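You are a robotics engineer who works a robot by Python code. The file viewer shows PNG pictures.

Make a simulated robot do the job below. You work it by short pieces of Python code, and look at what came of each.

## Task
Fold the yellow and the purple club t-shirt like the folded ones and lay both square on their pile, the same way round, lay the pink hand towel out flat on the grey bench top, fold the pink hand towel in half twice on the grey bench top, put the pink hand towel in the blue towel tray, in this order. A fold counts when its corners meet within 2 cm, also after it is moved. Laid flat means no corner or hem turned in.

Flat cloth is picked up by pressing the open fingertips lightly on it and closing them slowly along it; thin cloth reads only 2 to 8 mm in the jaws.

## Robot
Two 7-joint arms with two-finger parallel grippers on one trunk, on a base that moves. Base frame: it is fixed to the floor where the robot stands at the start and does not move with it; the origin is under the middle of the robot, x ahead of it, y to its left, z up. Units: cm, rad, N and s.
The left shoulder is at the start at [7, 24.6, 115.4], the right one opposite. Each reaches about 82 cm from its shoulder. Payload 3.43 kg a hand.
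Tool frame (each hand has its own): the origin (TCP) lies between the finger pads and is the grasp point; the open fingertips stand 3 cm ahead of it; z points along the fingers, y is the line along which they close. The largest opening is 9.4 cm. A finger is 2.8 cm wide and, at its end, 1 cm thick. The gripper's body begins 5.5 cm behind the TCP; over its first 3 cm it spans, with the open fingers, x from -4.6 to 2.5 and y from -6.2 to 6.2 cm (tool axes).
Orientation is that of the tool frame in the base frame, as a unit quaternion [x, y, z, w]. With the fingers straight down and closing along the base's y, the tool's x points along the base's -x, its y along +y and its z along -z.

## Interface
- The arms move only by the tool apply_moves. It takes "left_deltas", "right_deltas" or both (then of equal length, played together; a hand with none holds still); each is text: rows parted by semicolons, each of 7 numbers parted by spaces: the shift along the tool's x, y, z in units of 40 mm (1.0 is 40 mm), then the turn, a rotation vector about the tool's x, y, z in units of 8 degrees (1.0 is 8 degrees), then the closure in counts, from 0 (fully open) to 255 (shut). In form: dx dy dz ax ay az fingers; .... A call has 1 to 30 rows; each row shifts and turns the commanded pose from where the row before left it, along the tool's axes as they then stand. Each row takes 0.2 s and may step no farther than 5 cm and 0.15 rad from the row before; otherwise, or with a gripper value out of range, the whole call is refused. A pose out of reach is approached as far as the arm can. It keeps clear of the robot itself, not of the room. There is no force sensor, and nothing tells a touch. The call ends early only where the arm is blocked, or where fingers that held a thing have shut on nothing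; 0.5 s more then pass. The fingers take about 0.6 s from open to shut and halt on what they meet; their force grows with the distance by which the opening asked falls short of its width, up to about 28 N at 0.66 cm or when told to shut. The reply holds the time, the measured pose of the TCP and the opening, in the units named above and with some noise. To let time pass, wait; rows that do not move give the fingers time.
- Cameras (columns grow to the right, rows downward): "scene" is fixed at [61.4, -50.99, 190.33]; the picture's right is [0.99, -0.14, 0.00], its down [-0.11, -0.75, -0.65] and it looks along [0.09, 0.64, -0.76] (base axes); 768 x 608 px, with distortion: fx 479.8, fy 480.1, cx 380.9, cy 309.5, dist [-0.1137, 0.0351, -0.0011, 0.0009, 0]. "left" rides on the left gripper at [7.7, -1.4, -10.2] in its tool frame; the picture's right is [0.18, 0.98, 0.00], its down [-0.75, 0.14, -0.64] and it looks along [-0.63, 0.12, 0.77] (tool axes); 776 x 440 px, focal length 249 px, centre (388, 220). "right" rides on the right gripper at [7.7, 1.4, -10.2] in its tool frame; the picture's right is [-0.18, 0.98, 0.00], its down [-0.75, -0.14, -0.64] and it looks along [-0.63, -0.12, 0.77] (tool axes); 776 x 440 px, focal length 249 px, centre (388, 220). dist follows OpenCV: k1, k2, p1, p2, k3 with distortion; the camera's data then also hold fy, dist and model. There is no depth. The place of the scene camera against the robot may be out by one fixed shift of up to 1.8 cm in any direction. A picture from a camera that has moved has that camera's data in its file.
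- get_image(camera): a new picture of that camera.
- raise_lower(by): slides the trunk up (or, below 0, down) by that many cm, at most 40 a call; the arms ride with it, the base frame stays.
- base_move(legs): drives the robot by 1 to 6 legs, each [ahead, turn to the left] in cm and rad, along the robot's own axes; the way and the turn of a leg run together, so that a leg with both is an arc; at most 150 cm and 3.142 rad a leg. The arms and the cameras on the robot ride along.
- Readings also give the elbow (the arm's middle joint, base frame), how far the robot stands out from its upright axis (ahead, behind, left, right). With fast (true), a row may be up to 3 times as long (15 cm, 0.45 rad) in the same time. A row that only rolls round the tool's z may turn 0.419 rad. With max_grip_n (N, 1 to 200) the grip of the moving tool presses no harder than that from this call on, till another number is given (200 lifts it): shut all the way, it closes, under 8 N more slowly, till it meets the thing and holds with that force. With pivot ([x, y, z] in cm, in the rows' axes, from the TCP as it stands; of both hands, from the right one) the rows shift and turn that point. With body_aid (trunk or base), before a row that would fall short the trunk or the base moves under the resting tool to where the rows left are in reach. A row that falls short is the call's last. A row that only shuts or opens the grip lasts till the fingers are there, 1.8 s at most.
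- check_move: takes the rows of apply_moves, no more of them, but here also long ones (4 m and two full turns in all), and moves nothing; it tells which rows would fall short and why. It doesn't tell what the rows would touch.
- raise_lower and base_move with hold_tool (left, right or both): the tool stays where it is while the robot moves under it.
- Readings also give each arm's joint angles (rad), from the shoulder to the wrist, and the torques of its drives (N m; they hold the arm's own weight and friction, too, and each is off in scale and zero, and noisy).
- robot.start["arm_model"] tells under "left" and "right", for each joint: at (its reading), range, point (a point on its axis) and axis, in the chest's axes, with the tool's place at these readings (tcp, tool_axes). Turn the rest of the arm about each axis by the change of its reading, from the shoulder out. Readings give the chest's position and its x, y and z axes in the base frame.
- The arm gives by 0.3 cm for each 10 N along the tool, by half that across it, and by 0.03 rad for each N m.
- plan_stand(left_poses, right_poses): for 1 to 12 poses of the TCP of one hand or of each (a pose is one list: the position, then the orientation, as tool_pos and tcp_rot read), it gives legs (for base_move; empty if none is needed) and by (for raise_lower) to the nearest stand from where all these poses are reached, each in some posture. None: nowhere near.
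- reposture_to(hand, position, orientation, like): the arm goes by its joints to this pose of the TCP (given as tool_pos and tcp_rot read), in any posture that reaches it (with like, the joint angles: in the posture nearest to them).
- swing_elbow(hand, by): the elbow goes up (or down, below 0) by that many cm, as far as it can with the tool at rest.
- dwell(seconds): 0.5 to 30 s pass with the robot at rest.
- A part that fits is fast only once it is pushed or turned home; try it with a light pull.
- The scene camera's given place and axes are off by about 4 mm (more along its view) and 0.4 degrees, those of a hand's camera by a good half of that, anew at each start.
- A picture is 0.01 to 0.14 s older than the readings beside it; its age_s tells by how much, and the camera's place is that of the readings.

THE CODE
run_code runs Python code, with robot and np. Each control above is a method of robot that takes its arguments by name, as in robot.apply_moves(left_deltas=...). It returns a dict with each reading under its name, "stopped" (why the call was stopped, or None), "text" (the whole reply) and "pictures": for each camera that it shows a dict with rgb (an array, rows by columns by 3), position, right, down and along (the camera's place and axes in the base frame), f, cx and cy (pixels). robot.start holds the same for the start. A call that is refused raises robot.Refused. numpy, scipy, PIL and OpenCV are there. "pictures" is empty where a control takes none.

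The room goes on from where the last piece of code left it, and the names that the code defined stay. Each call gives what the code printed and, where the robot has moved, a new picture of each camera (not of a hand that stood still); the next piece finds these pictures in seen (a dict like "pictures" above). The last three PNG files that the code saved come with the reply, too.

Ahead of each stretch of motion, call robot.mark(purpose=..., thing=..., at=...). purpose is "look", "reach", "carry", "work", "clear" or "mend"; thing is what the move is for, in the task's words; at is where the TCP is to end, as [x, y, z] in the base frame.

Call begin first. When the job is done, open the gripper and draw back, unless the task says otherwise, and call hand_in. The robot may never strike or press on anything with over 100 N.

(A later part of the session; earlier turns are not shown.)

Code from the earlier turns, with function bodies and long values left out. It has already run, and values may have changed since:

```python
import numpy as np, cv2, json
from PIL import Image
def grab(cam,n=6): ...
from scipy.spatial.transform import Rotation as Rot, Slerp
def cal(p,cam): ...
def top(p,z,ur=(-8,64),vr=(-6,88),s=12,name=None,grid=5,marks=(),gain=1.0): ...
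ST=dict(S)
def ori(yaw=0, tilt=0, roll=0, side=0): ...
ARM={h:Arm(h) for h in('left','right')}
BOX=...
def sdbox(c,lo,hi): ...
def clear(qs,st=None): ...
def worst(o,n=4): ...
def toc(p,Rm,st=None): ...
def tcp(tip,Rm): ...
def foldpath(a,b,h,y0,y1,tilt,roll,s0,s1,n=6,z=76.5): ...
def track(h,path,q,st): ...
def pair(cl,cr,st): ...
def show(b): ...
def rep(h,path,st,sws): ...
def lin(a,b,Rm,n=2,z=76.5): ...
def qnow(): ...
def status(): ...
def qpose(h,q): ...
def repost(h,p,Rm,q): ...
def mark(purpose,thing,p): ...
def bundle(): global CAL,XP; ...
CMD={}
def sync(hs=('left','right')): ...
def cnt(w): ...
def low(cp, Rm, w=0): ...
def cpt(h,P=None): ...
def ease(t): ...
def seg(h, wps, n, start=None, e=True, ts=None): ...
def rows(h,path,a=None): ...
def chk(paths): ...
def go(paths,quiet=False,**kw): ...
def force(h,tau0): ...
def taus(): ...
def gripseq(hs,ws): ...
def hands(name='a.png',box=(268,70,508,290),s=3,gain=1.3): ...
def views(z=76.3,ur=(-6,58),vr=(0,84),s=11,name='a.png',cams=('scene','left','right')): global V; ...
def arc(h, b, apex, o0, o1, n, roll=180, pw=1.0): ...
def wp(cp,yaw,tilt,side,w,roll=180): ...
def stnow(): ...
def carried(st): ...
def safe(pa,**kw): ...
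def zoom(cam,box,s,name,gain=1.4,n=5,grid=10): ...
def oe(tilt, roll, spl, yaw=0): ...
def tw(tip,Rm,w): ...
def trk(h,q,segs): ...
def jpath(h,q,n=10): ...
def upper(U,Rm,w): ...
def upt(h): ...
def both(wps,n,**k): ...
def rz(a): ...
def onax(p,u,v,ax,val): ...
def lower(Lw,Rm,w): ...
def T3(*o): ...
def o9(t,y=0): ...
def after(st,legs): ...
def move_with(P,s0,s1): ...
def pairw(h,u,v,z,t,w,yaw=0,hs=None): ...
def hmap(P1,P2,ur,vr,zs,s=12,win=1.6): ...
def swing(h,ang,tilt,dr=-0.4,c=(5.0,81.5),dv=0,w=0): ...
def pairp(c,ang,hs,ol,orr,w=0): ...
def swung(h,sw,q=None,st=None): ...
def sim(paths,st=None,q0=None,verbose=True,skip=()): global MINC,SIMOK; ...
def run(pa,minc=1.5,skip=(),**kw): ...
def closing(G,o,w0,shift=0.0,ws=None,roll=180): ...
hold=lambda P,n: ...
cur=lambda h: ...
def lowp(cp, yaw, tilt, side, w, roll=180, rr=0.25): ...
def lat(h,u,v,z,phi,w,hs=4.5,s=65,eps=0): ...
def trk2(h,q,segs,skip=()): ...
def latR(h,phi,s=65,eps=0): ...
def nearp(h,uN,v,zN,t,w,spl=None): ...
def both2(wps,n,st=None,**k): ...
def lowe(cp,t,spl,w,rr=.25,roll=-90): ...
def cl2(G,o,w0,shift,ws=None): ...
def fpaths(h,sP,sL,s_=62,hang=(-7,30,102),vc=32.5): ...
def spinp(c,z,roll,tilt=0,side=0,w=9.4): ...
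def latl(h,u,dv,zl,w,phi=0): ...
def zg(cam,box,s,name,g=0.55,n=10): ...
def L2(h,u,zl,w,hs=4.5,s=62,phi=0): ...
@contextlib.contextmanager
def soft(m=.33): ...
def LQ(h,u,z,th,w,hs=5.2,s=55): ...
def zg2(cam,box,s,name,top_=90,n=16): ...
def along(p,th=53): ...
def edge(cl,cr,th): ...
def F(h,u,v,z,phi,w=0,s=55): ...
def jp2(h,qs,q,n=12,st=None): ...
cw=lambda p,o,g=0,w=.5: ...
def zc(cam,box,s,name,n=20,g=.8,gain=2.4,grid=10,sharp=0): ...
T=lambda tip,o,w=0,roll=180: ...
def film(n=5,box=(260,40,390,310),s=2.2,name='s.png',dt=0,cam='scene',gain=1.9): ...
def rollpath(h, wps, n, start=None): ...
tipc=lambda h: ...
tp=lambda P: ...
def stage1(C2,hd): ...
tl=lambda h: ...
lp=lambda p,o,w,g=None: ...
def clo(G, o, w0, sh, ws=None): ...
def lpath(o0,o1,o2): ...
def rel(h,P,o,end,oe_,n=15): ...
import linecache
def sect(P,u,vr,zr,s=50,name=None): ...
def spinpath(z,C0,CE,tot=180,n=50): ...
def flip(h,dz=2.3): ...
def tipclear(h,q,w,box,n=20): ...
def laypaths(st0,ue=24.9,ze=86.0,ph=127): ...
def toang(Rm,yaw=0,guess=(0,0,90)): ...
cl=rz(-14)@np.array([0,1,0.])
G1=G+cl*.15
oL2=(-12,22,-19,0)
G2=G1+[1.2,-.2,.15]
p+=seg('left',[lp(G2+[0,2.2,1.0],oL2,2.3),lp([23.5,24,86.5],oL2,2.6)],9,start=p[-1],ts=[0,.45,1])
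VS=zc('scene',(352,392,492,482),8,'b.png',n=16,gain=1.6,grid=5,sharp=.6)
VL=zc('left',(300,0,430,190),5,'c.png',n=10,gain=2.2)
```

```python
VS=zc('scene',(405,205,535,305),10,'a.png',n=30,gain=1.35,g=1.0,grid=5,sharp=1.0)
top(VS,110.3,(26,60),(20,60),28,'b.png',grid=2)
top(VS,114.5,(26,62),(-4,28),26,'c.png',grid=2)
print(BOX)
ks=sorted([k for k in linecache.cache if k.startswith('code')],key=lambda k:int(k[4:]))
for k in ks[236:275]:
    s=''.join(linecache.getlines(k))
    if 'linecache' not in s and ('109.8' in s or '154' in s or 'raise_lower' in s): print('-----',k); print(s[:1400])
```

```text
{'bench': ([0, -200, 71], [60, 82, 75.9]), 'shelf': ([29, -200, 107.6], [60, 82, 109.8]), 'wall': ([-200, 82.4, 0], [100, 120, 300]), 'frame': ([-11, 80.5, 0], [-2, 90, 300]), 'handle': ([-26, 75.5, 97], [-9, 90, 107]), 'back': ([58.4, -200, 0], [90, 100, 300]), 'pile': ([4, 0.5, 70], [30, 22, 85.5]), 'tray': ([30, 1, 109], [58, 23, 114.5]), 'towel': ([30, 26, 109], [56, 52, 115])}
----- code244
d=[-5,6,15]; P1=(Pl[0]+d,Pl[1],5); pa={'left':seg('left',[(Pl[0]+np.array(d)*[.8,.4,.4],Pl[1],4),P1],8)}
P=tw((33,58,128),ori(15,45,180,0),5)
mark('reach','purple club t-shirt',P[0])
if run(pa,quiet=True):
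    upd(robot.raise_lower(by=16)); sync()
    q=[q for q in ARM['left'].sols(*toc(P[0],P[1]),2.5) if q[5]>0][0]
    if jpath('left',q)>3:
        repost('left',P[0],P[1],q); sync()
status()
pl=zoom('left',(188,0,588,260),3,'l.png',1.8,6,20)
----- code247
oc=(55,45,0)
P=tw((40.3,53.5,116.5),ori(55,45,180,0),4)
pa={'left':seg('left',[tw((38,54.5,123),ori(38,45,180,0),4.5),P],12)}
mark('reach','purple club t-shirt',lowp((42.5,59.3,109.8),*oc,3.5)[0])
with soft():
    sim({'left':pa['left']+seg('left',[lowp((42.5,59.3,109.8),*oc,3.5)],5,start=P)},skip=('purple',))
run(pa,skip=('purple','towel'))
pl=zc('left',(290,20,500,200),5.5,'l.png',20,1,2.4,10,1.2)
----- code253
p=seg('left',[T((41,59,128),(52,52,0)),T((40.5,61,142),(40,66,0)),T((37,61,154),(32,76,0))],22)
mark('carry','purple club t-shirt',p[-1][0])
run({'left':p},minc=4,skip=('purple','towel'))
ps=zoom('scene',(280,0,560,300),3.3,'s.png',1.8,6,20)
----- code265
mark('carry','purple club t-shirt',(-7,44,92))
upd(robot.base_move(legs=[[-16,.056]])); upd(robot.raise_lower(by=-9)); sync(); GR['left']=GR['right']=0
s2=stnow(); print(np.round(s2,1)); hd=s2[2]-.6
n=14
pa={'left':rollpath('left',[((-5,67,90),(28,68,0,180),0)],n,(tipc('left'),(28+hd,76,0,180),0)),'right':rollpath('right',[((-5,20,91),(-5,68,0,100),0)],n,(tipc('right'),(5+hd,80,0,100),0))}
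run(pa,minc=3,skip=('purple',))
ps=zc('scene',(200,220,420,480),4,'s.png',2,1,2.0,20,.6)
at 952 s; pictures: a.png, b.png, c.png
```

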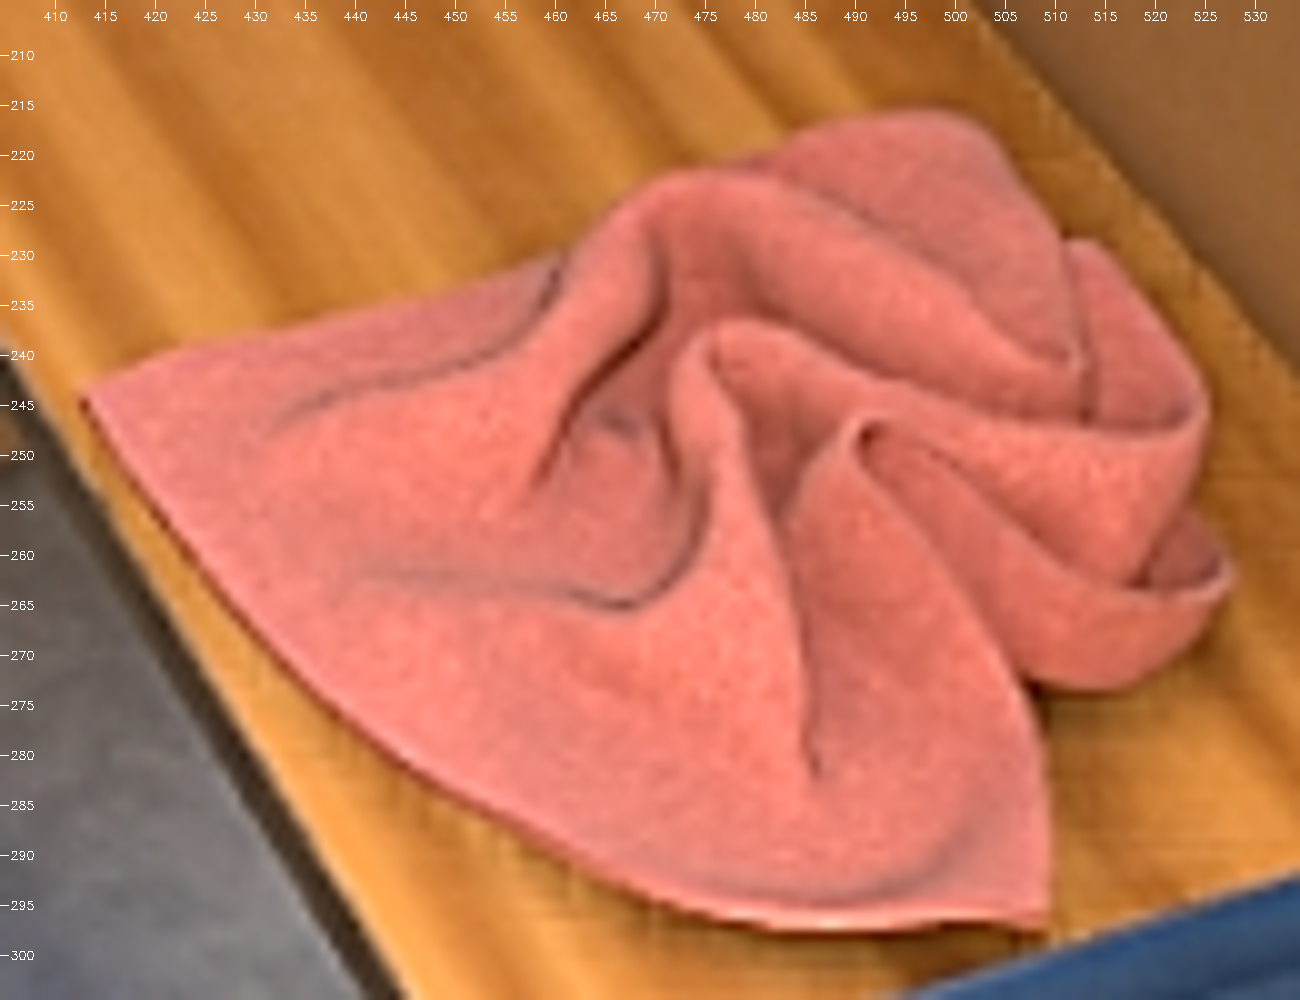

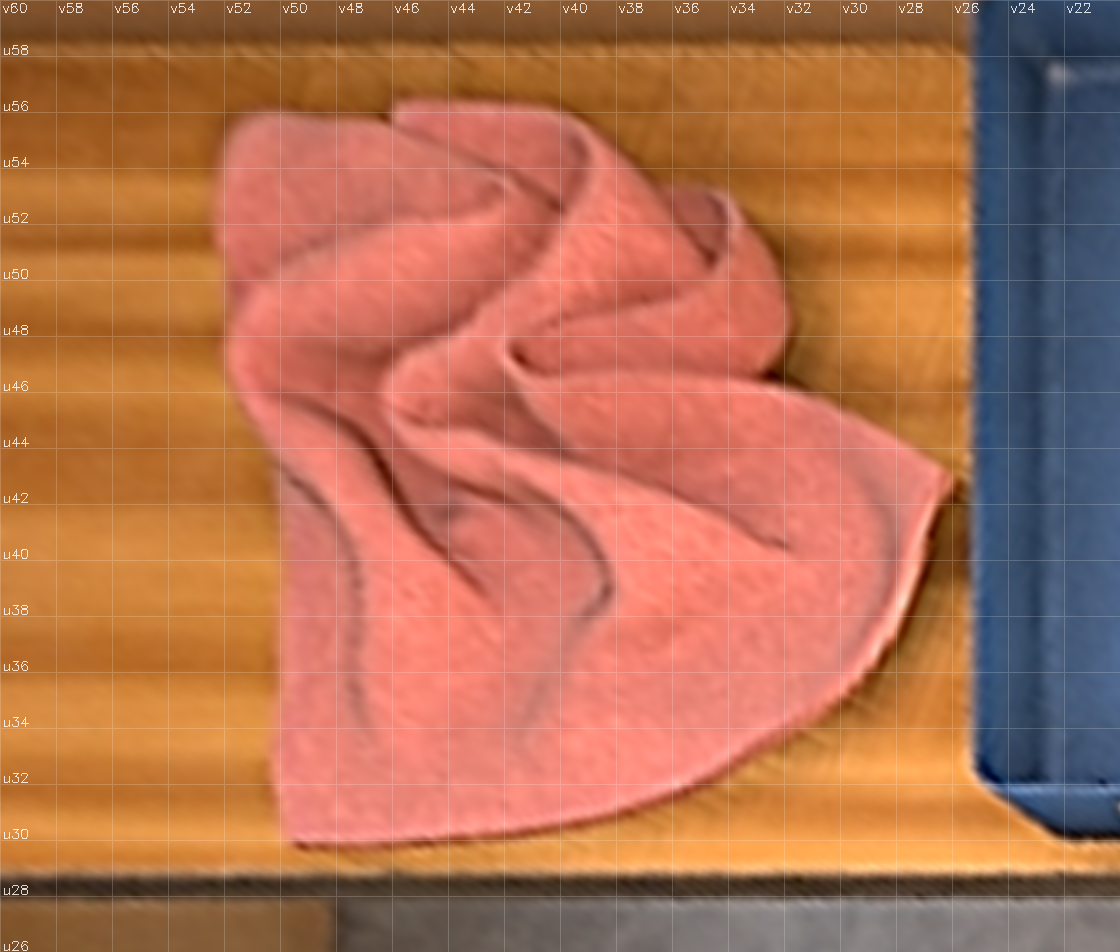

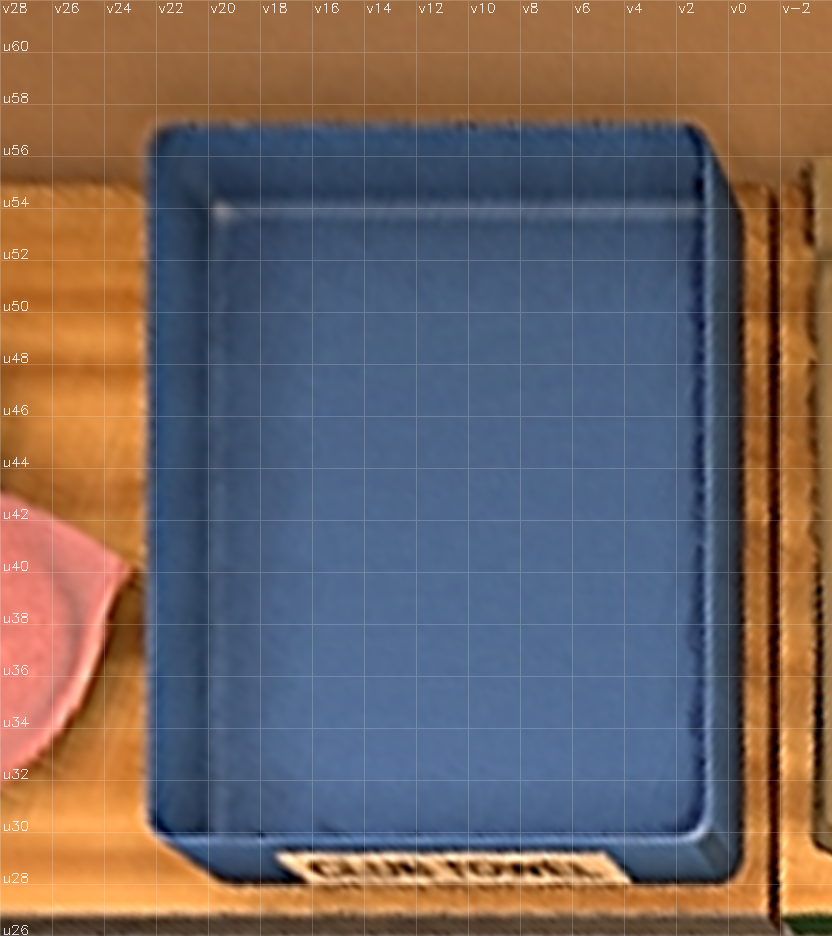

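```python
s0=stnow(); sT=s0[:3]+(125.5,)
oB=(-22,30,0,180); GB=np.array([41.0,27.9,109.85])
RA=oe(60,-90,-10); vA=47.6
PB=lp(GB+[-2,0.5,7],oB,3.6); PA=upper([28.5,vA,116],RA,8)
for h,P,sws in(('right',PB,(1.3,1.7,2.1,2.5)),('left',PA,(2.2,2.6,3.0))):
    for sw in sws:
        for q in ARM[h].sols(*toc(P[0],P[1],sT),sw):
            path=seg(h,[lp(GB,oB,3.6)] if h=='right' else [upper([32.3,vA,110.1],RA,9.4)],6,start=P)
            print(h,sw,q.round(2),*trk2(h,q,[(sT,path)],skip=('towel',)))
print(ST['text'][:1500])
```

```text
right 1.3 [ 1.53  0.07  2.02  1.01 -1.6  -2.16 -1.24] err 0.0 lim j2 0.47 |j6|min 1.95 dq 0.04 [('r:tray', 1.8, 'f+@6'), ('r:shelf', 4.1, 'f-@6'), ('r:back', 15.6, 'cam@6')] [1.4, 0.1, 2.0, 1.0, -1.8, -2.0, -1.3]
right 1.3 [1.53 0.07 2.02 1.01 0.03 2.16 0.4 ] err 0.0 lim j2 0.45 |j6|min 1.99 dq 0.04 [('r:tray', 1.8, 'f+@6'), ('r:shelf', 4.1, 'f+@6'), ('r:back', 15.6, 'cam@6')] [1.4, 0.0, 2.0, 1.0, 0.0, 2.0, 0.5]
right 1.7 [ 1.73  0.12  1.66  1.01 -1.36 -1.94 -1.26] err 0.0 lim j2 0.51 |j6|min 1.77 dq 0.04 [('r:tray', 1.8, 'f+@6'), ('r:shelf', 4.1, 'f-@6'), ('r:back', 15.6, 'cam@6')] [1.6, 0.1, 1.6, 1.0, -1.5, -1.8, -1.3]
right 1.7 [1.73 0.12 1.66 1.01 0.52 1.94 0.62] err 0.0 lim j2 0.51 |j6|min 1.80 dq 0.03 [('r:tray', 1.8, 'f+@6'), ('r:shelf', 4.1, 'f-@6'), ('r:back', 15.6, 'cam@6')] [1.6, 0.1, 1.7, 1.0, 0.5, 1.8, 0.7]
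right 2.1 [ 1.94  0.1   1.29  1.01 -1.12 -1.7  -1.33] err 0.0 lim j2 0.48 |j6|min 1.56 dq 0.03 [('r:tray', 1.8, 'f+@6'), ('r:shelf', 4.1, 'f-@6'), ('r:back', 15.6, 'cam@6')] [1.8, 0.1, 1.2, 1.0, -1.2, -1.6, -1.4]
right 2.1 [1.94 0.1  1.29 1.01 0.99 1.7  0.78] err 0.0 lim j2 0.48 |j6|min 1.58 dq 0.03 [('r:tray', 1.8, 'f+@6'), ('r:shelf', 4.1, 'f-@6'), ('r:back', 15.6, 'cam@6')] [1.8, 0.1, 1.3, 1.0, 1.0, 1.6, 0.8]
right 2.5 [2.13 0.01 0.94 1.01 1.45 1.47 0.85] err 0.0 lim j2 0.39 |j6|min 1.35 dq 0.03 [('r:tray', 1.8, 'f+@6'), ('r:shelf', 4.1, 'f+@6'), ('r:back', 15.6, 'cam@6')] [2.0, -0.0, 0.9, 1.0, 1.4, 1.4, 0.9]
right 2.5 [ 2.13  0.01  0.94  1.01 -0.85 -1.47 -1.44] err 0.0 lim j2 0.38 |j6|min 1.34 dq 0.03 [('r:tray', 1.8, 'f+@6'), ('r:shelf', 4.1, 'f-@6'), ('r:back', 15.6, 'cam@6')] [2.0, -0.0, 0.9, 1.0, -0.9, -1.3, -1.5]
left 2.2 [ 2.37  0.81  0.68  2.3  -2.37 -0.97 -2.53] err 0.0 lim j4 0.23 |j6|min 0.95 dq 0.05 [('l:frame', -3.0, 'elbow@1'), ('l:wall', -1.1, 'elbow@1'), ('l:shelf', 1.4, 'f-@6')] [2.1, 0.7, 0.7, 2.1, -2.6, -0.9, -2.4]
left 2.2 [2.37 0.81 0.68 2.3  0.26 0.97 0.09] err 0.0 lim j4 0.23 |j6|min 0.95 dq 0.05 [('l:frame', -3.0, 'elbow@1'), ('l:wall', -1.1, 'elbow@1'), ('l:shelf', 1.4, 'f-@6')] [2.1, 0.7, 0.7, 2.1, 0.0, 0.9, 0.2]
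left 2.2 [-0.78  2.33 -2.46  2.3   0.26  0.97  0.09] err 0.0 lim j3 0.11 |j6|min 0.95 dq 0.05 [('l:frame', -3.0, 'elbow@1'), ('l:wall', -1.1, 'elbow@1'), ('l:shelf', 1.4, 'f-@6')] [-1.0, 2.4, -2.4, 2.1, 0.0, 0.9, 0.2]
left 2.6 [ 2.61  0.48  0.41  2.3  -2.54 -0.79 -2.14] err 0.0 lim j5 0.17 |j6|min 0.80 dq 0.06 [('l:shelf', 1.4, 'f-@6'), ('l:frame', 4.2, 'elbow@1'), ('l:wall', 6.1, 'elbow@1')] [2.3, 0.5, 0.5, 2.1, -2.7, -0.9, -2.1]
left 2.6 [2.61 0.48 0.41 2.3  0.19 0.79 0.59] err 0.0 lim j4 0.23 |j6|min 0.80 dq 0.06 [('l:shelf', 1.4, 'f-@6'), ('l:frame', 4.2, 'elbow@1'), ('l:wall', 6.1, 'elbow@1')] [2.3, 0.5, 0.4, 2.1, -0.0, 0.9, 0.7]
left 3.0 [ 2.74  0.12  0.26  2.3  -0.02  0.68  1.18] err 0.0 lim j4 0.23 |j6|min 0.69 dq 0.06 [('l:shelf', 1.4, 'f-@6'), ('l:frame', 13.9, 'elbow@1'), ('l:wall', 15.8, 'elbow@1')] [2.5, 0.1, 0.2, 2.1, -0.1, 0.8, 1.2]
left 3.0 [ 2.74  0.12  0.26  2.3  -2.81 -0.68 -1.61] err 0.0 lim j5 0.00 |j6|min 0.69 dq 0.06 [('l:shelf', 1.4, 'f-@6'), ('l:frame', 13.8, 'elbow@3'), ('l:wall', 15.7, 'elbow@3')] [2.5, 0.1, 0.3, 2.1, -2.9, -0.8, -1.6]
time: 952.5
left_tool_pos: [78.2, 9.17, 90.24]
left_tcp_rot: [-0.04, 0.968, -0.16, 0.188]
left_grip_width: 2.66
left_joint angles: [2.351, -0.117, 0.665, 1.637, -0.445, -0.414, 0.901]
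left_joint torques: [13.41, 5.73, 3.04, -7.58, 0.14, 0.21, 0.09]
left_elbow: [49.2, 30.7, 126.9]
right_tool_pos: [81.93, -20.94, 89.14]
right_tcp_rot: [0.599, 0.647, 0.187, -0.434]
right_grip_width: 2.91
right_joint angles: [2.211, 0.618, -0.192, 1.271, 1.096, -1.894, 1.592]
right_joint torques: [13.07, -7.45, 1.96, -4.32, 0.48, -0.12, -0.06]
right_elbow: [62.3, -29.2, 120.0]
left joints allow a turn about the tool's z of: [4.538, -1.396]
trunk travel left (down, up): [-66.4, 17.6]
robot x, y, heading: [25.79, 4.38, 0.238]
stands out: [56.0, 27.0, 31.0, 59.0]
chest position: [25.75, 4.94, 108.44]
chest axes: [[0.9713, 0.238, -0.0001], [-0.238, 0.9713, 0.0002], [0.0001, -0.0002, 1.0]]
at 952 s; pictures: none, as the robot has not moved
```

```python
print(Rot.from_matrix(oe(48,-90,-20).T@ori(-90,20,180,48)).magnitude())
TV={'left':55.6,'right':29.4}; TS={'left':-10,'right':-20}
def E(h,u,z,t,w=0,v=None,spl=None): return tw([u,TV[h] if v is None else v,z],oe(t,-90,TS[h] if spl is None else spl),w)
def seq(h):
    S=[]; P=PB if h=='right' else PA
    a=seg(h,[lp(GB,oB,3.6)] if h=='right' else [upper([32.3,vA,110.1],RA,9.4),upper([29,vA,110.3],RA,.5)],6,start=P)
    a+=seg(h,[lp([37,29,119],(-50,26,14,180),0),E(h,24,135,35)] if h=='right' else [E(h,26,119,50,v=52),E(h,24,135,35)],16,start=a[-1]); S.append((sT,a))
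    s1=after(sT,[[-32,0]])[:3]+(104,)
    b=seg(h,[E(h,-5,86,40)],10,start=move_with(a[-1],sT,s1)); S.append((s1,b))
    s2=after(s1,[[32,0]])
    c=seg(h,[E(h,40,81,46),E(h,49.5,77.3,47),E(h,53.5,77.8,47,2.2),E(h,40,84,50,3)],20,start=move_with(b[-1],s1,s2)); S.append((s2,c))
    s3=after(s2,[[-29,0]])[:3]+(112,); sp={'left':-10,'right':0}[h]
    d=seg(h,[upper([3.6,TV[h],76.2],oe(60,-90,sp),9.4),E(h,-8,84,40,spl=sp),E(h,-11,95,5,spl=sp)],20,start=move_with(c[-1],s2,s3)); S.append((s3,d))
    s4=after(s3,[[26,0]])
    e=seg(h,[E(h,19,82,-5,spl=sp),E(h,23,77.5,-10,spl=sp),E(h,27,77.5,0,spl=sp)],12,start=move_with(d[-1],s3,s4)); S.append((s4,e))
    return P,S
for h,sws in(('right',(1.7,2.1,2.5)),('left',(2.8,3.0))):
    P,S=seq(h)
    for sw in sws:
        for q in ARM[h].sols(*toc(P[0],P[1],sT),sw):
            print('==',h,sw,q.round(2))
            with soft():
                for i in range(len(S)):
                    r=trk2(h,q,[S[i]],skip=('towel','bench') if i else ('towel','shelf')); print('   ',i,*r)
                    for st_,path in [S[i]]:
                        for p_,R_,w_ in path: q,_=ARM[h].ik(*toc(p_,R_,st_),q,None,25)
```

```text
24 |j6|min 2.32 dq 0.08 [('r:pile', 17.2, 'body-@10'), ('r:chest', 18.1, 'elbow@1'), ('r:handle', 33.1, 'wrist@10')] [1.5, 0.2, 1.6, 1.7, -0.1, 2.3, 2.2]
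    2 err 6.6 lim j2 0.00 |j6|min 1.14 dq 0.40 [('r:pile', -2.4, 'elbow@20'), ('r:shelf', 5.7, 'wrist@19'), ('r:back', 10.4, 'f-@15')] [1.0, -0.1, 2.3, 1.2, -0.8, 1.9, 1.8]
    3 err 0.0 lim j6 0.00 |j6|min 1.23 dq 0.24 [('r:pile', 7.0, 'cam@4'), ('r:chest', 8.2, 'elbow@7'), ('r:shelf', 22.5, 'f-@1')] [1.1, 0.3, 2.2, 1.8, -0.2, 2.9, 1.5]
    4 err 0.0 lim j6 0.02 |j6|min 2.19 dq 0.18 [('r:shelf', 2.8, 'wrist@12'), ('r:pile', 2.9, 'cam@12'), ('r:tray', 6.3, 'wrist@12')] [0.9, -0.0, 2.4, 1.0, -0.2, 2.2, 1.4]
== right 2.1 [ 1.94  0.1   1.29  1.01 -1.12 -1.7  -1.33]
    0 err 0.0 lim j1 0.41 |j6|min 1.56 dq 0.13 [('r:tray', 1.8, 'f+@6'), ('r:back', 15.6, 'cam@6'), ('r:chest', 16.8, 'elbow@22')] [2.6, 0.1, 1.1, 1.4, -0.6, -2.0, 0.2]
    1 err 0.0 lim j2 0.40 |j6|min 1.50 dq 0.08 [('r:chest', 16.3, 'elbow@10'), ('r:pile', 17.2, 'body-@10'), ('r:handle', 33.1, 'wrist@10')] [2.2, -0.0, 0.9, 1.7, -1.2, -1.5, 0.6]
    2 err 5.4 lim j2 0.00 |j6|min 1.13 dq 0.40 [('r:pile', 3.6, 'cam@9'), ('r:shelf', 5.7, 'wrist@19'), ('r:tray', 9.1, 'fa2@18')] [1.7, 0.1, 1.2, 1.2, -1.8, -1.6, 0.4]
    3 err 0.0 lim j5 0.02 |j6|min 1.36 dq 0.21 [('r:pile', 7.0, 'cam@4'), ('r:chest', 18.7, 'wrist@13'), ('r:shelf', 22.5, 'f-@1')] [2.0, 0.4, 1.3, 1.8, -0.8, -1.6, 0.2]
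    4 err 0.0 lim j2 0.55 |j6|min 1.49 dq 0.18 [('r:shelf', 2.8, 'wrist@12'), ('r:pile', 2.9, 'cam@12'), ('r:tray', 5.8, 'fa3@12')] [1.5, 0.1, 1.2, 1.0, -1.0, -1.5, -0.3]
== right 2.1 [1.94 0.1  1.29 1.01 0.99 1.7  0.78]
    0 err 0.0 lim j2 0.48 |j6|min 1.58 dq 0.10 [('r:tray', 1.8, 'f+@6'), ('r:back', 15.6, 'cam@6'), ('r:chest', 17.4, 'elbow@22')] [2.4, 0.2, 1.4, 1.4, 0.8, 2.3, 2.0]
    1 err 0.0 lim j7 0.41 |j6|min 1.94 dq 0.08 [('r:pile', 17.2, 'body-@10'), ('r:chest', 17.6, 'elbow@1'), ('r:handle', 33.1, 'wrist@10')] [1.9, 0.2, 1.2, 1.7, 0.5, 1.9, 2.6]
    2 err 6.4 lim j2 0.00 |j6|min 1.16 dq 0.40 [('r:pile', 3.2, 'cam@12'), ('r:shelf', 5.7, 'wrist@19'), ('r:tray', 10.2, 'fa2@18')] [1.5, 0.1, 1.4, 1.2, 0.1, 1.8, 2.4]
    3 err 0.0 lim j7 0.00 |j6|min 1.42 dq 0.18 [('r:pile', 7.0, 'cam@4'), ('r:chest', 18.7, 'elbow@7'), ('r:shelf', 22.5, 'f-@1')] [1.6, 0.5, 1.7, 1.8, 0.8, 2.1, 2.2]
    4 err 0.0 lim j2 0.58 |j6|min 1.74 dq 0.18 [('r:shelf', 2.8, 'wrist@12'), ('r:pile', 2.9, 'cam@12'), ('r:tray', 6.3, 'wrist@12')] [1.3, 0.2, 1.6, 1.0, 0.8, 1.7, 1.9]
== right 2.5 [2.13 0.01 0.94 1.01 1.45 1.47 0.85]
    0 err 0.0 lim j1 0.31 |j6|min 1.35 dq 0.11 [('r:tray', 1.8, 'f+@6'), ('r:back', 15.6, 'cam@6'), ('r:chest', 16.3, 'elbow@17')] [2.7, 0.1, 1.0, 1.4, 1.4, 1.9, 2.1]
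    1 err 0.0 lim j7 0.10 |j6|min 1.46 dq 0.11 [('r:chest', 16.0, 'elbow@10'), ('r:pile', 17.2, 'body-@10'), ('r:handle', 33.1, 'wrist@10')] [2.2, -0.0, 0.9, 1.7, 1.1, 1.5, 2.9]
    2 err 5.4 lim j2 0.00 |j6|min 0.96 dq 0.40 [('r:pile', 3.6, 'cam@9'), ('r:shelf', 5.0, 'fa3@18'), ('r:tray', 9.0, 'fa2@14')] [2.1, -0.4, 0.4, 1.2, 1.5, 1.0, 3.0]
    3 err 0.0 lim j7 0.00 |j6|min 1.18 dq 0.31 [('r:pile', 7.0, 'cam@4'), ('r:chest', 15.5, 'elbow@1'), ('r:shelf', 22.5, 'f-@1')] [1.6, 0.5, 1.7, 1.8, 0.8, 2.1, 2.2]
    4 err 0.0 lim j2 0.58 |j6|min 1.74 dq 0.18 [('r:shelf', 2.8, 'wrist@12'), ('r:pile', 2.9, 'cam@12'), ('r:tray', 6.3, 'wrist@12')] [1.3, 0.2, 1.6, 1.0, 0.8, 1.7, 1.9]
== right 2.5 [ 2.13  0.01  0.94  1.01 -0.85 -1.47 -1.44]
    0 err 0.0 lim j1 0.16 |j6|min 1.34 dq 0.12 [('r:tray', 1.8, 'f+@6'), ('r:chest', 15.5, 'elbow@18'), ('r:back', 15.6, 'cam@6')] [2.8, -0.1, 0.8, 1.4, -0.4, -1.7, -0.0]
    1 err 0.0 lim j2 0.05 |j6|min 1.00 dq 0.09 [('r:chest', 12.6, 'elbow@10'), ('r:pile', 17.2, 'body-@10'), ('r:handle', 33.1, 'wrist@10')] [2.5, -0.4, 0.6, 1.7, -0.9, -1.0, 0.4]
    2 err 6.0 lim j2 0.00 |j6|min 0.96 dq 0.40 [('r:pile', 3.6, 'cam@9'), ('r:shelf', 5.1, 'fa3@18'), ('r:tray', 8.9, 'fa2@18')] [2.0, -0.2, 0.6, 1.2, -1.4, -1.2, 0.4]
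    3 err 0.0 lim j2 0.09 |j6|min 0.62 dq 0.39 [('r:pile', 7.0, 'cam@4'), ('r:chest', 14.6, 'elbow@13'), ('r:shelf', 22.5, 'f-@1')] [2.4, 0.2, 0.8, 1.8, -0.5, -1.2, -0.2]
    4 err 0.0 lim j2 0.39 |j6|min 1.14 dq 0.18 [('r:shelf', 2.8, 'wrist@12'), ('r:pile', 2.9, 'cam@12'), ('r:tray', 5.2, 'fa3@12')] [1.8, -0.0, 0.7, 1.0, -0.6, -1.2, -0.5]
== left 2.8 [2.69 0.3  0.33 2.3  0.1  0.72 0.88]
    0 err 0.0 lim j1 0.00 |j6|min 0.19 dq 1.09 [('l:wall', -1.7, 'elbow@17'), ('l:frame', 0.3, 'elbow@16'), ('l:chest', 17.9, 'fa1@12')] [3.0, 0.8, 0.6, 1.8, 1.9, 1.3, -1.3]
    1 err 0.0 lim j1 0.01 |j6|min 0.52 dq 0.15 [('l:wall', -1.9, 'elbow@5'), ('l:handle', 4.1, 'fa1@10'), ('l:frame', 16.1, 'fa2@10')] [2.6, 0.8, 0.4, 2.1, 1.1, 0.5, -0.4]
    2 err 0.0 lim j4 0.43 |j6|min 0.14 dq 0.61 [('l:frame', -3.2, 'elbow@1'), ('l:wall', -1.3, 'elbow@1'), ('l:handle', 3.1, 'ua2@5')] [2.2, 0.6, 0.6, 1.7, 0.8, 0.4, -0.1]
    3 err 0.0 lim j4 0.25 |j6|min 0.41 dq 0.32 [('l:wall', -7.4, 'elbow@13'), ('l:handle', -2.8, 'fa0@8'), ('l:frame', 9.1, 'fa0@3')] [2.4, 1.0, 0.8, 2.0, 1.6, 1.4, -1.2]
    4 err 0.0 lim j4 0.54 |j6|min 1.16 dq 0.16 [('l:frame', -6.0, 'elbow@2'), ('l:wall', -4.5, 'elbow@1'), ('l:shelf', 3.2, 'wrist@12')] [1.7, 0.6, 0.9, 1.2, 1.8, 1.2, -1.5]
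== left 2.8 [ 2.69  0.3   0.33  2.3  -2.67 -0.72 -1.89]
    0 err 4.4 lim j1 0.00 |j6|min 0.31 dq 2.12 [('l:frame', -7.3, 'elbow@10'), ('l:wall', -5.4, 'elbow@10'), ('l:handle', 9.6, 'elbow@17')] [1.5, 0.8, 2.5, 1.8, -0.8, -2.5, -3.0]
    1 err 6.0 lim j3 0.00 |j6|min 2.16 dq 0.12 [('l:wall', -0.7, 'elbow@5'), ('l:handle', -0.2, 'fa0@3'), ('l:frame', 13.8, 'fa0@1')] [0.7, 0.8, 2.6, 2.2, -1.7, -2.2, -3.0]
    2 err 11.2 lim j3 0.00 |j6|min 0.07 dq 2.17 [('l:frame', -2.0, 'elbow@1'), ('l:wall', -0.1, 'elbow@1'), ('l:handle', 0.9, 'ua2@1')] [2.2, 0.6, 0.5, 1.7, -2.2, -0.3, -3.0]
    3 err 14.0 lim j2 0.00 |j6|min 0.09 dq 0.58 [('l:wall', -7.6, 'elbow@12'), ('l:handle', -5.0, 'fa0@4'), ('l:frame', 7.6, 'body-@8')] [2.7, -0.4, -0.3, 2.0, -2.5, 1.1, -2.6]
    4 err 0.3 lim j2 0.00 |j6|min 1.05 dq 0.16 [('l:shelf', 3.2, 'wrist@12'), ('l:handle', 12.2, 'sh@1'), ('l:chest', 13.0, 'elbow@2')] [1.9, -0.4, -0.6, 1.2, -2.4, 1.2, -2.5]
== left 3.0 [ 2.74  0.12  0.26  2.3  -0.02  0.68  1.18]
    0 err 0.0 lim j1 0.00 |j6|min 0.17 dq 1.33 [('l:wall', -1.7, 'elbow@17'), ('l:frame', 0.3, 'elbow@16'), ('l:chest', 17.0, 'fa1@1')] [3.0, 0.8, 0.6, 1.8, 1.9, 1.3, -1.3]
    1 err 0.0 lim j1 0.01 |j6|min 0.52 dq 0.15 [('l:wall', -1.9, 'elbow@5'), ('l:handle', 4.1, 'fa1@10'), ('l:frame', 16.1, 'fa2@10')] [2.6, 0.8, 0.4, 2.1, 1.1, 0.5, -0.4]
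    2 err 0.0 lim j4 0.43 |j6|min 0.14 dq 0.61 [('l:frame', -3.2, 'elbow@1'), ('l:wall', -1.3, 'elbow@1'), ('l:handle', 3.1, 'ua2@5')] [2.2, 0.6, 0.6, 1.7, 0.8, 0.4, -0.1]
    3 err 0.0 lim j4 0.25 |j6|min 0.41 dq 0.32 [('l:wall', -7.4, 'elbow@13'), ('l:handle', -2.8, 'fa0@8'), ('l:frame', 9.1, 'fa0@3')] [2.4, 1.0, 0.8, 2.0, 1.6, 1.4, -1.2]
    4 err 0.0 lim j4 0.54 |j6|min 1.16 dq 0.16 [('l:frame', -6.0, 'elbow@2'), ('l:wall', -4.5, 'elbow@1'), ('l:shelf', 3.2, 'wrist@12')] [1.7, 0.6, 0.9, 1.2, 1.8, 1.2, -1.5]
== left 3.0 [ 2.74  0.12  0.26  2.3  -2.81 -0.68 -1.61]
    0 err 4.4 lim j1 0.00 |j6|min 0.31 dq 2.12 [('l:frame', -7.3, 'elbow@10'), ('l:wall', -5.4, 'elbow@10'), ('l:handle', 9.6, 'elbow@17')] [1.5, 0.8, 2.5, 1.8, -0.8, -2.5, -3.0]
    1 err 6.0 lim j3 0.00 |j6|min 2.16 dq 0.12 [('l:wall', -0.7, 'elbow@5'), ('l:handle', -0.2, 'fa0@3'), ('l:frame', 13.8, 'fa0@1')] [0.7, 0.8, 2.6, 2.2, -1.7, -2.2, -3.0]
    2 err 11.2 lim j3 0.00 |j6|min 0.07 dq 2.17 [('l:frame', -2.0, 'elbow@1'), ('l:wall', -0.1, 'elbow@1'), ('l:handle', 0.9, 'ua2@1')] [2.2, 0.6, 0.5, 1.7, -2.2, -0.3, -3.0]
    3 err 14.0 lim j2 0.00 |j6|min 0.09 dq 0.58 [('l:wall', -7.6, 'elbow@12'), ('l:handle', -5.0, 'fa0@4'), ('l:frame', 7.6, 'body-@8')] [2.7, -0.4, -0.3, 2.0, -2.5, 1.1, -2.6]
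    4 err 0.3 lim j2 0.00 |j6|min 1.05 dq 0.16 [('l:shelf', 3.2, 'wrist@12'), ('l:handle', 12.2, 'sh@1'), ('l:chest', 13.0, 'elbow@2')] [1.9, -0.4, -0.6, 1.2, -2.4, 1.2, -2.5]
at 952 s; pictures: none, as the robot has not moved
```

```python
for ub,zc_ in((-29.5,104),(-29.5,94),(-25,104),(-25,96)):
  st=(ub,32.8,0.8,zc_)
  for h,q0_,spls in(('right',np.array([1.7,0.1,1.2,1.2,-1.8,-1.6,0.4]),(-20,-10,0)),('left',np.array([2.0,0.1,0.2,1.6,0.,0.8,1.2]),(-10,))):
    for spl in spls:
      out=[]
      for t in(42,48,54):
        q=q0_.copy(); um=None
        for u in np.arange(36,62,1.):
            q,e=ARM[h].ik(*toc(*E(h,u,77.5,t,spl=spl)[:2],st),q,None,40)
            if e<.1 and q[3]>.45: um=u
        out.append(um)
      print(ub,zc_,h,spl,out)
VS=cal(grab('scene',6),'scene'); Image.fromarray(np.hstack([top(VS,12,(-70,20),(-10,70),8,gain=2.),top(VS,24,(-70,20),(-10,70),8,gain=2.)])).save('a.png')
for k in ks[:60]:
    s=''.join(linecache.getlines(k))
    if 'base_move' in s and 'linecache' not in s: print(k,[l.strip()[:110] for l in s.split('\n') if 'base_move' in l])
```

```text
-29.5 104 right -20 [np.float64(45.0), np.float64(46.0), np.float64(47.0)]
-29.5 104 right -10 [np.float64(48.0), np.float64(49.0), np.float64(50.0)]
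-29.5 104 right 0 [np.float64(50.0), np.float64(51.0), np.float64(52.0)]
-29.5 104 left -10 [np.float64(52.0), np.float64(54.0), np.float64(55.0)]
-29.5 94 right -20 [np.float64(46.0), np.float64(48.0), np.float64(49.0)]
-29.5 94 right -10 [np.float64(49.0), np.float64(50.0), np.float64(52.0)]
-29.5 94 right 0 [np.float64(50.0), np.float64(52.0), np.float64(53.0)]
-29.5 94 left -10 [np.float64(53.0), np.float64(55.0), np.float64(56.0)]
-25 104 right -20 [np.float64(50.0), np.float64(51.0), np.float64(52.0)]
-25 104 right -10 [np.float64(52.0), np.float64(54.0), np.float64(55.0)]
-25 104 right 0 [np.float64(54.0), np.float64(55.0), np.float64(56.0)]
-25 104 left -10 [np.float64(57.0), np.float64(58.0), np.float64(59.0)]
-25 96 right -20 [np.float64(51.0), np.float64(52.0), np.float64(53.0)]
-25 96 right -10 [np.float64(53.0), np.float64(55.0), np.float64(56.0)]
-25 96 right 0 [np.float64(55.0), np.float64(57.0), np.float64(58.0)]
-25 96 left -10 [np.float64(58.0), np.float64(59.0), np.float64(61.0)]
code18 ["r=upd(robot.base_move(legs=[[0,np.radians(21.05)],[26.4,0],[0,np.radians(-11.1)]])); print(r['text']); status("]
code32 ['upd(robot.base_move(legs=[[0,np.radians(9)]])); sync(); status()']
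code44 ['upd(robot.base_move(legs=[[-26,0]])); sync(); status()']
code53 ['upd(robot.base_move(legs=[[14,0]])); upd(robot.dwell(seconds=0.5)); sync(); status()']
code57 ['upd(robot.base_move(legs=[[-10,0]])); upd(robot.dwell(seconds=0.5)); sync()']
at 952 s; pictures: a.png
```

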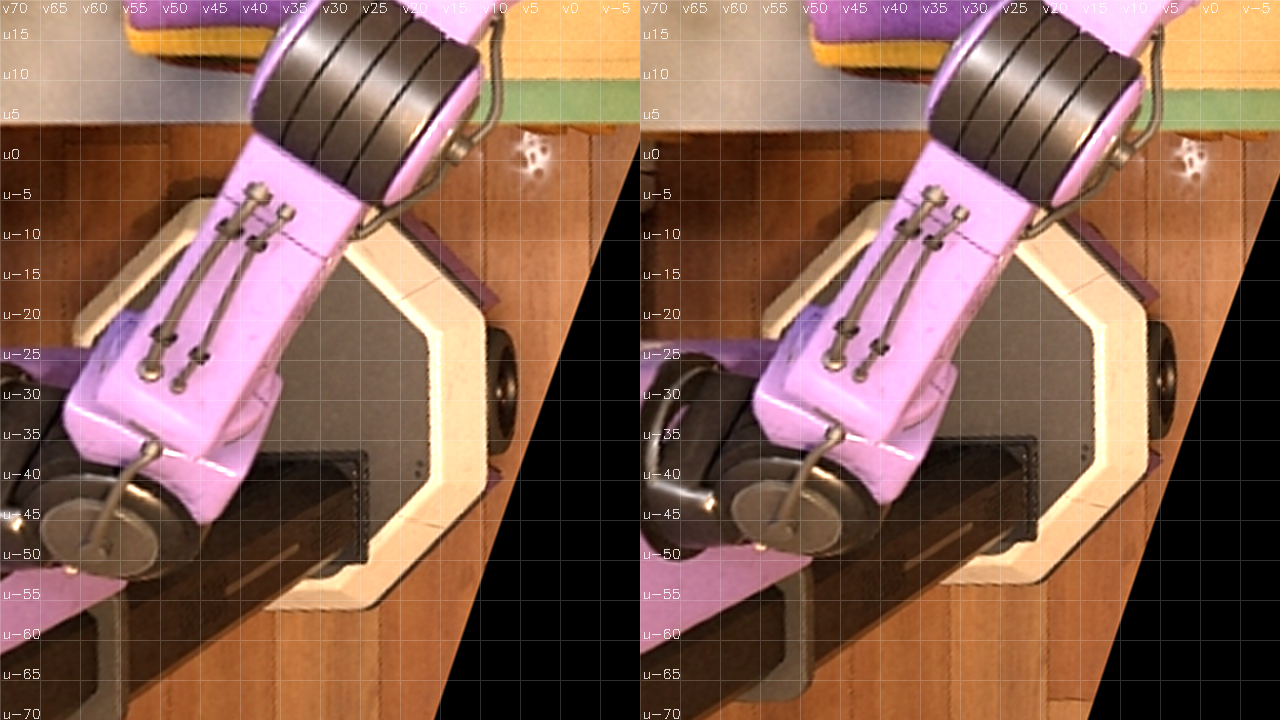

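```python
aR=toang(CMD['right'][1],0,(-9,56,103)); print(np.round(aR,1))
oB=(-22,28,0,180); GB=np.array([41.4,27.7,109.85]); PB=lp(GB+[-2.2,0.6,6.5],oB,3.6); PA=upper([28.5,vA,115.5],RA,8)
s0=stnow(); sT=s0[:3]+(125.5,)
for mid,end in((([12,1,94],(0,0,35,125),3),([11,12,101],(-15,15,8,175),3.4)),(([13,0,93],(0,-3,40,120),3),([12,12,101],(-10,12,12,170),3.4))):
    pr=rollpath('right',[mid,end],20,start=(tipc('right'),aR,2.8))
    pl=rollpath('left',[([17,33,91],(-35,12,-5,-15),4),([14,44,98],(-90,9,32,180-360),6)][1:],20,start=(tipc('left'),(-12,22,-19,0),2.6)) if False else seg('left',[tw([17,34,90],ori(0,18,-45,-12),4),tw([14,45,97],oe(35,-90,-8),6)],20)
    with soft():
        q1=sim({'left':pl,'right':pr})
        cs={'left':move_with(pl[-1],s0,sT),'right':move_with(pr[-1],s0,sT)}
        p2={'left':seg('left',[PA],14,start=cs['left']),'right':seg('right',[tw([26,23,121],ori(-20,24,180,3),3.6),PB],14,start=cs['right'])}
        q2=sim(p2,sT,q1,skip=('towel',))
```

```text
[  0.   -9.1  56.1 103.2]
sim 20 err {'left': 1.74, 'right': 5.69} lim {'left': (0.0, 1), 'right': (0.0, 1)} step {'left': [1.7, 0.121], 'right': [1.6, 0.121]} dq {'left': 0.68, 'right': 0.14} 
    [('r:shelf', 4.7, 'wrist@0'), ('r:tray', 6.4, 'cam@19'), ('l:frame', 6.8, 'elbow@19'), ('l:shelf', 6.9, 'box@0'), ('l:wall', 7.8, 'elbow@19')] 
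    {'left': [2.97, 0.42, 0.49, 2.38, -1.1, -0.56, 3.0], 'right': [2.97, -0.4, -0.25, 2.11, 1.05, -1.09, 3.0]}
sim 14 err {'left': 3.36, 'right': 7.52} lim {'left': (0.0, 1), 'right': (0.0, 1)} step {'left': [1.2, 0.041], 'right': [3.0, 0.039]} dq {'left': 2.02, 'right': 0.09} 
    [('r:tray', 1.5, 'f+@13'), ('r:shelf', 6.2, 'f+@13'), ('l:frame', 7.2, 'elbow@0'), ('l:shelf', 7.6, 'f+@13'), ('l:wall', 8.2, 'elbow@0')] 
    {'left': [2.68, 0.26, 0.31, 2.29, 0.06, 0.73, 0.94], 'right': [2.61, -0.4, -0.0, 1.63, 1.01, -0.38, 3.0]}
sim 20 err {'left': 1.74, 'right': 4.01} lim {'left': (0.0, 1), 'right': (0.0, 1)} step {'left': [1.7, 0.121], 'right': [1.5, 0.105]} dq {'left': 0.68, 'right': 0.16} 
    [('r:shelf', 4.7, 'wrist@0'), ('r:tray', 6.4, 'cam@19'), ('l:frame', 6.8, 'elbow@19'), ('l:shelf', 6.9, 'box@0'), ('l:wall', 7.8, 'elbow@19')] 
    {'left': [2.97, 0.42, 0.49, 2.38, -1.1, -0.56, 3.0], 'right': [2.97, -0.4, -0.3, 2.1, 1.16, -1.21, 2.81]}
sim 14 err {'left': 3.36, 'right': 7.52} lim {'left': (0.0, 1), 'right': (0.0, 1)} step {'left': [1.2, 0.041], 'right': [3.0, 0.066]} dq {'left': 2.02, 'right': 0.12} 
    [('r:tray', 1.5, 'f+@13'), ('r:shelf', 6.2, 'f+@13'), ('l:frame', 7.2, 'elbow@0'), ('l:shelf', 7.6, 'f+@13'), ('l:wall', 8.2, 'elbow@0')] 
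    {'left': [2.68, 0.26, 0.31, 2.29, 0.06, 0.73, 0.94], 'right': [2.61, -0.4, -0.0, 1.63, 1.01, -0.38, 3.0]}
at 952 s; pictures: none, as the robot has not moved
```

```python
pr=seg('right',[tw([10,-1,96],latR('right',88,55),3.6)],10)
pl=seg('left',[tw([15,37,94],ori(-20,28,-15,-14),8)],10)
with soft(): q1=sim({'left':pl,'right':pr})
print(worst(clear(q1,sT),4))
for t in np.linspace(0,1,5): print(worst(clear(q1,s0[:3]+(108.4+17.1*t,)),2))
PA2=upper([26,vA,117.5],RA,8); PB2=lp(GB+[-5,1,10],oB,3.6)
for h,P,sws in(('right',PB2,(2.0,2.3)),('left',PA2,(2.8,3.0))):
    for sw in sws:
        for q in ARM[h].sols(*toc(P[0],P[1],sT),sw):
            if h=='left' and abs(q[4])>1.5: continue
            print(h,sw,q.round(2)); jp2(h,q1,q,st=sT)
```

```text
sim 10 err {'left': 0, 'right': 0.01} lim {'left': (0.14, 1), 'right': (0.11, 1)} step {'left': [2.2, 0.016], 'right': [1.7, 0.041]} dq {'left': 0.08, 'right': 0.09} 
    [('r:shelf', 4.9, 'wrist@0'), ('l:shelf', 6.8, 'box@0'), ('l:towel', 8.3, 'wrist@0'), ('l:tray', 10.4, 'box@0'), ('l:pile', 10.7, 'body-@0')] 
    {'left': [2.83, 0.21, 0.53, 2.25, -0.49, -0.27, 0.91], 'right': [2.86, 0.53, -0.57, 1.88, 0.99, -1.65, 1.16]}
[('l:frame', 11.9, 'elbow'), ('l:wall', 13.8, 'elbow'), ('l:shelf', 15.0, 'f+'), ('l:towel', 15.1, 'f+')]
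[('l:handle', 11.5, 'sh'), ('l:frame', 11.9, 'elbow')]
[('l:frame', 11.9, 'elbow'), ('l:handle', 12.3, 'sh')]
[('l:frame', 11.9, 'elbow'), ('r:shelf', 12.9, 'body+')]
[('l:frame', 11.9, 'elbow'), ('r:shelf', 13.5, 'body+')]
[('l:frame', 11.9, 'elbow'), ('l:wall', 13.8, 'elbow')]
right 2.0 [ 1.95  0.15  1.42  1.09 -1.08 -1.87 -1.24]
  jp [('r:tray', 1.4, 'f-@0.6'), ('r:towel', 4.2, 'f-@0.8'), ('r:shelf', 5.2, 'f-@0.6'), ('arms', 12.8, 'body-/box@0.9')] [[13.0, 3.0, 94.0], [21.0, 8.0, 94.0], [30.0, 19.0, 97.0]]
right 2.0 [1.95 0.15 1.42 1.09 0.88 1.87 0.72]
  jp [('r:tray', 2.1, 'f-@0.2'), ('r:shelf', 6.0, 'f-@0.2'), ('r:towel', 8.7, 'f-@0.6'), ('r:back', 13.1, 'f+@0.6')] [[33.0, 7.0, 98.0], [46.0, 17.0, 104.0], [47.0, 24.0, 108.0]]
right 2.3 [ 2.11  0.1   1.15  1.09 -0.9  -1.67 -1.33]
  jp [('r:tray', 2.2, 'f-@0.6'), ('r:towel', 5.5, 'f-@0.8'), ('r:shelf', 6.5, 'f-@0.6'), ('arms', 13.5, 'body-/box@1.0')] [[14.0, 2.0, 94.0], [21.0, 7.0, 95.0], [30.0, 17.0, 98.0]]
right 2.3 [2.11 0.1  1.15 1.09 1.23 1.67 0.8 ]
  jp [('r:tray', 3.5, 'f-@0.2'), ('r:shelf', 7.6, 'f-@0.2'), ('r:towel', 8.9, 'f+@1.0'), ('r:back', 13.1, 'f+@0.6')] [[33.0, 5.0, 99.0], [46.0, 13.0, 106.0], [47.0, 20.0, 108.0]]
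left 2.8 [2.79 0.33 0.33 2.39 0.16 0.72 0.84]
  jp [('l:frame', 8.1, 'elbow@1.0'), ('l:towel', 8.9, 'f-@1.0'), ('l:wall', 10.0, 'elbow@1.0'), ('l:shelf', 10.7, 'f+@1.0')] [[17.0, 36.0, 95.0], [20.0, 38.0, 96.0], [22.0, 41.0, 97.0]]
left 3.0 [2.84 0.14 0.27 2.39 0.03 0.67 1.15]
  jp [('l:towel', 8.9, 'f-@1.0'), ('l:shelf', 10.7, 'f+@1.0'), ('l:frame', 11.9, 'elbow@0.0'), ('l:wall', 13.8, 'elbow@0.0')] [[17.0, 37.0, 94.0], [19.0, 39.0, 95.0], [22.0, 42.0, 96.0]]
at 952 s; pictures: none, as the robot has not moved
```

```python
for tipR in([26,20,123],[30,23,124],[22,17,122]):
    P=lp(tipR,(-22,28,0,180),3.6)
    for sw in(2.2,):
        for q in ARM['right'].sols(*toc(P[0],P[1],sT),sw):
            if q[5]<0: print(tipR,sw,q.round(2)); jp2('right',q1,q,st=sT)
qL=[q for q in ARM['left'].sols(*toc(PA2[0],PA2[1],sT),2.95) if abs(q[4])<1.5][0]
for uL,tL,zL in((34,72,133),(36,75,135),(33,65,132)):
    a=seg('left',[upper([32.3,vA,110.1],RA,9.4),upper([29,vA,110.3],RA,.5)],8,start=PA2)
    a+=seg('left',[E('left',30,118,63,v=51),E('left',uL,zL,tL)],14,start=a[-1])
    s1=after(sT,[[-38,0]])[:3]+(104,); st_=move_with(a[-1],sT,s1)
    b=seg('left',[E('left',-4,86,50)],14,start=st_); s2=after(s1,[[43,0]])
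    c=seg('left',[E('left',45,80,48),E('left',49.5,77.3,47),E('left',53,77.8,47,2.2),E('left',42,82,50,3)],20,start=move_with(b[-1],s1,s2))
    with soft():
        print(uL,tL,zL,*trk2('left',qL,[(sT,a)],skip=('towel','shelf')))
        print('   ',*trk2('left',qL,[(sT,a),(s1,b)],skip=('towel','shelf')))
        print('   ',*trk2('left',qL,[(sT,a),(s1,b),(s2,c)],skip=('towel','bench','shelf')))
```

```text
[26, 20, 123] 2.2 [ 2.32  0.55  1.19  1.73 -0.88 -1.78 -1.11]
  jp [('r:tray', 7.9, 'f-@0.8'), ('r:shelf', 10.0, 'f-@0.7'), ('r:towel', 11.1, 'f-@0.8'), ('arms', 13.2, 'body-/body-@1.0')] [[8.0, 5.0, 94.0], [11.0, 7.0, 93.0], [18.0, 12.0, 97.0]]
[30, 23, 124] 2.2 [ 2.24  0.4   1.23  1.49 -0.88 -1.8  -1.17]
  jp [('r:tray', 5.7, 'f-@0.7'), ('r:shelf', 8.5, 'f-@0.7'), ('r:towel', 8.8, 'f-@0.8'), ('arms', 13.7, 'body-/box@0.9')] [[10.0, 4.0, 94.0], [15.0, 7.0, 94.0], [23.0, 14.0, 98.0]]
[22, 17, 122] 2.2 [ 2.43  0.68  1.12  1.94 -0.88 -1.75 -1.08]
  jp [('r:tray', 10.5, 'body-@0.7'), ('r:shelf', 12.0, 'body-@0.6'), ('arms', 13.3, 'body-/body-@1.0'), ('r:towel', 13.9, 'f-@0.9')] [[6.0, 5.0, 94.0], [8.0, 7.0, 93.0], [14.0, 11.0, 96.0]]
34 72 133 err 0.0 lim j1 0.00 |j6|min 0.32 dq 0.35 [('l:frame', 3.2, 'elbow@22'), ('l:wall', 3.7, 'elbow@22'), ('l:chest', 15.7, 'fa1@1')] [3.0, 0.6, 0.3, 2.0, 0.7, 0.3, 0.2]
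    err 0.0 lim j1 0.00 |j6|min 0.32 dq 0.35 [('l:wall', 2.7, 'elbow@31'), ('l:frame', 3.2, 'elbow@22'), ('l:handle', 6.0, 'fa1@36')] [2.4, 0.6, 0.3, 1.9, 0.5, 0.4, 0.3]
    err 0.0 lim j1 0.00 |j6|min 0.02 dq 0.35 [('l:frame', 1.0, 'elbow@37'), ('l:wall', 2.5, 'elbow@56'), ('l:handle', 4.8, 'ua2@56')] [2.2, 0.6, 0.5, 1.8, 0.5, 0.4, 0.2]
36 75 135 err 0.0 lim j1 0.00 |j6|min 0.24 dq 0.14 [('l:frame', 6.4, 'elbow@20'), ('l:wall', 7.4, 'elbow@20'), ('l:chest', 15.7, 'fa1@1')] [3.0, 0.4, 0.2, 1.9, 0.3, 0.2, 0.8]
    err 0.0 lim j1 0.00 |j6|min 0.24 dq 0.14 [('l:frame', 6.4, 'elbow@20'), ('l:wall', 6.9, 'elbow@33'), ('l:handle', 8.0, 'fa2@36')] [2.5, 0.4, 0.2, 1.9, 0.2, 0.3, 0.8]
    err 0.0 lim j1 0.00 |j6|min 0.02 dq 0.15 [('l:frame', 4.9, 'elbow@37'), ('l:back', 6.1, 'f-@48'), ('l:wall', 6.5, 'elbow@37')] [2.3, 0.4, 0.3, 1.8, 0.2, 0.3, 0.8]
33 65 132 err 0.0 lim j1 0.00 |j6|min 0.28 dq 0.67 [('l:frame', 2.4, 'elbow@22'), ('l:wall', 2.6, 'elbow@22'), ('l:chest', 15.7, 'fa1@1')] [3.0, 0.6, 0.3, 2.0, 1.3, 0.4, -0.4]
    err 0.0 lim j1 0.00 |j6|min 0.28 dq 0.67 [('l:wall', 0.4, 'elbow@34'), ('l:frame', 2.4, 'elbow@22'), ('l:handle', 4.6, 'fa1@36')] [2.4, 0.7, 0.5, 1.9, 0.7, 0.5, 0.0]
    err 0.0 lim j1 0.00 |j6|min 0.05 dq 0.67 [('l:frame', -1.5, 'elbow@37'), ('l:wall', -0.2, 'elbow@56'), ('l:handle', 2.3, 'ua2@56')] [2.1, 0.7, 0.6, 1.8, 0.6, 0.5, -0.1]
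at 952 s; pictures: none, as the robot has not moved
```

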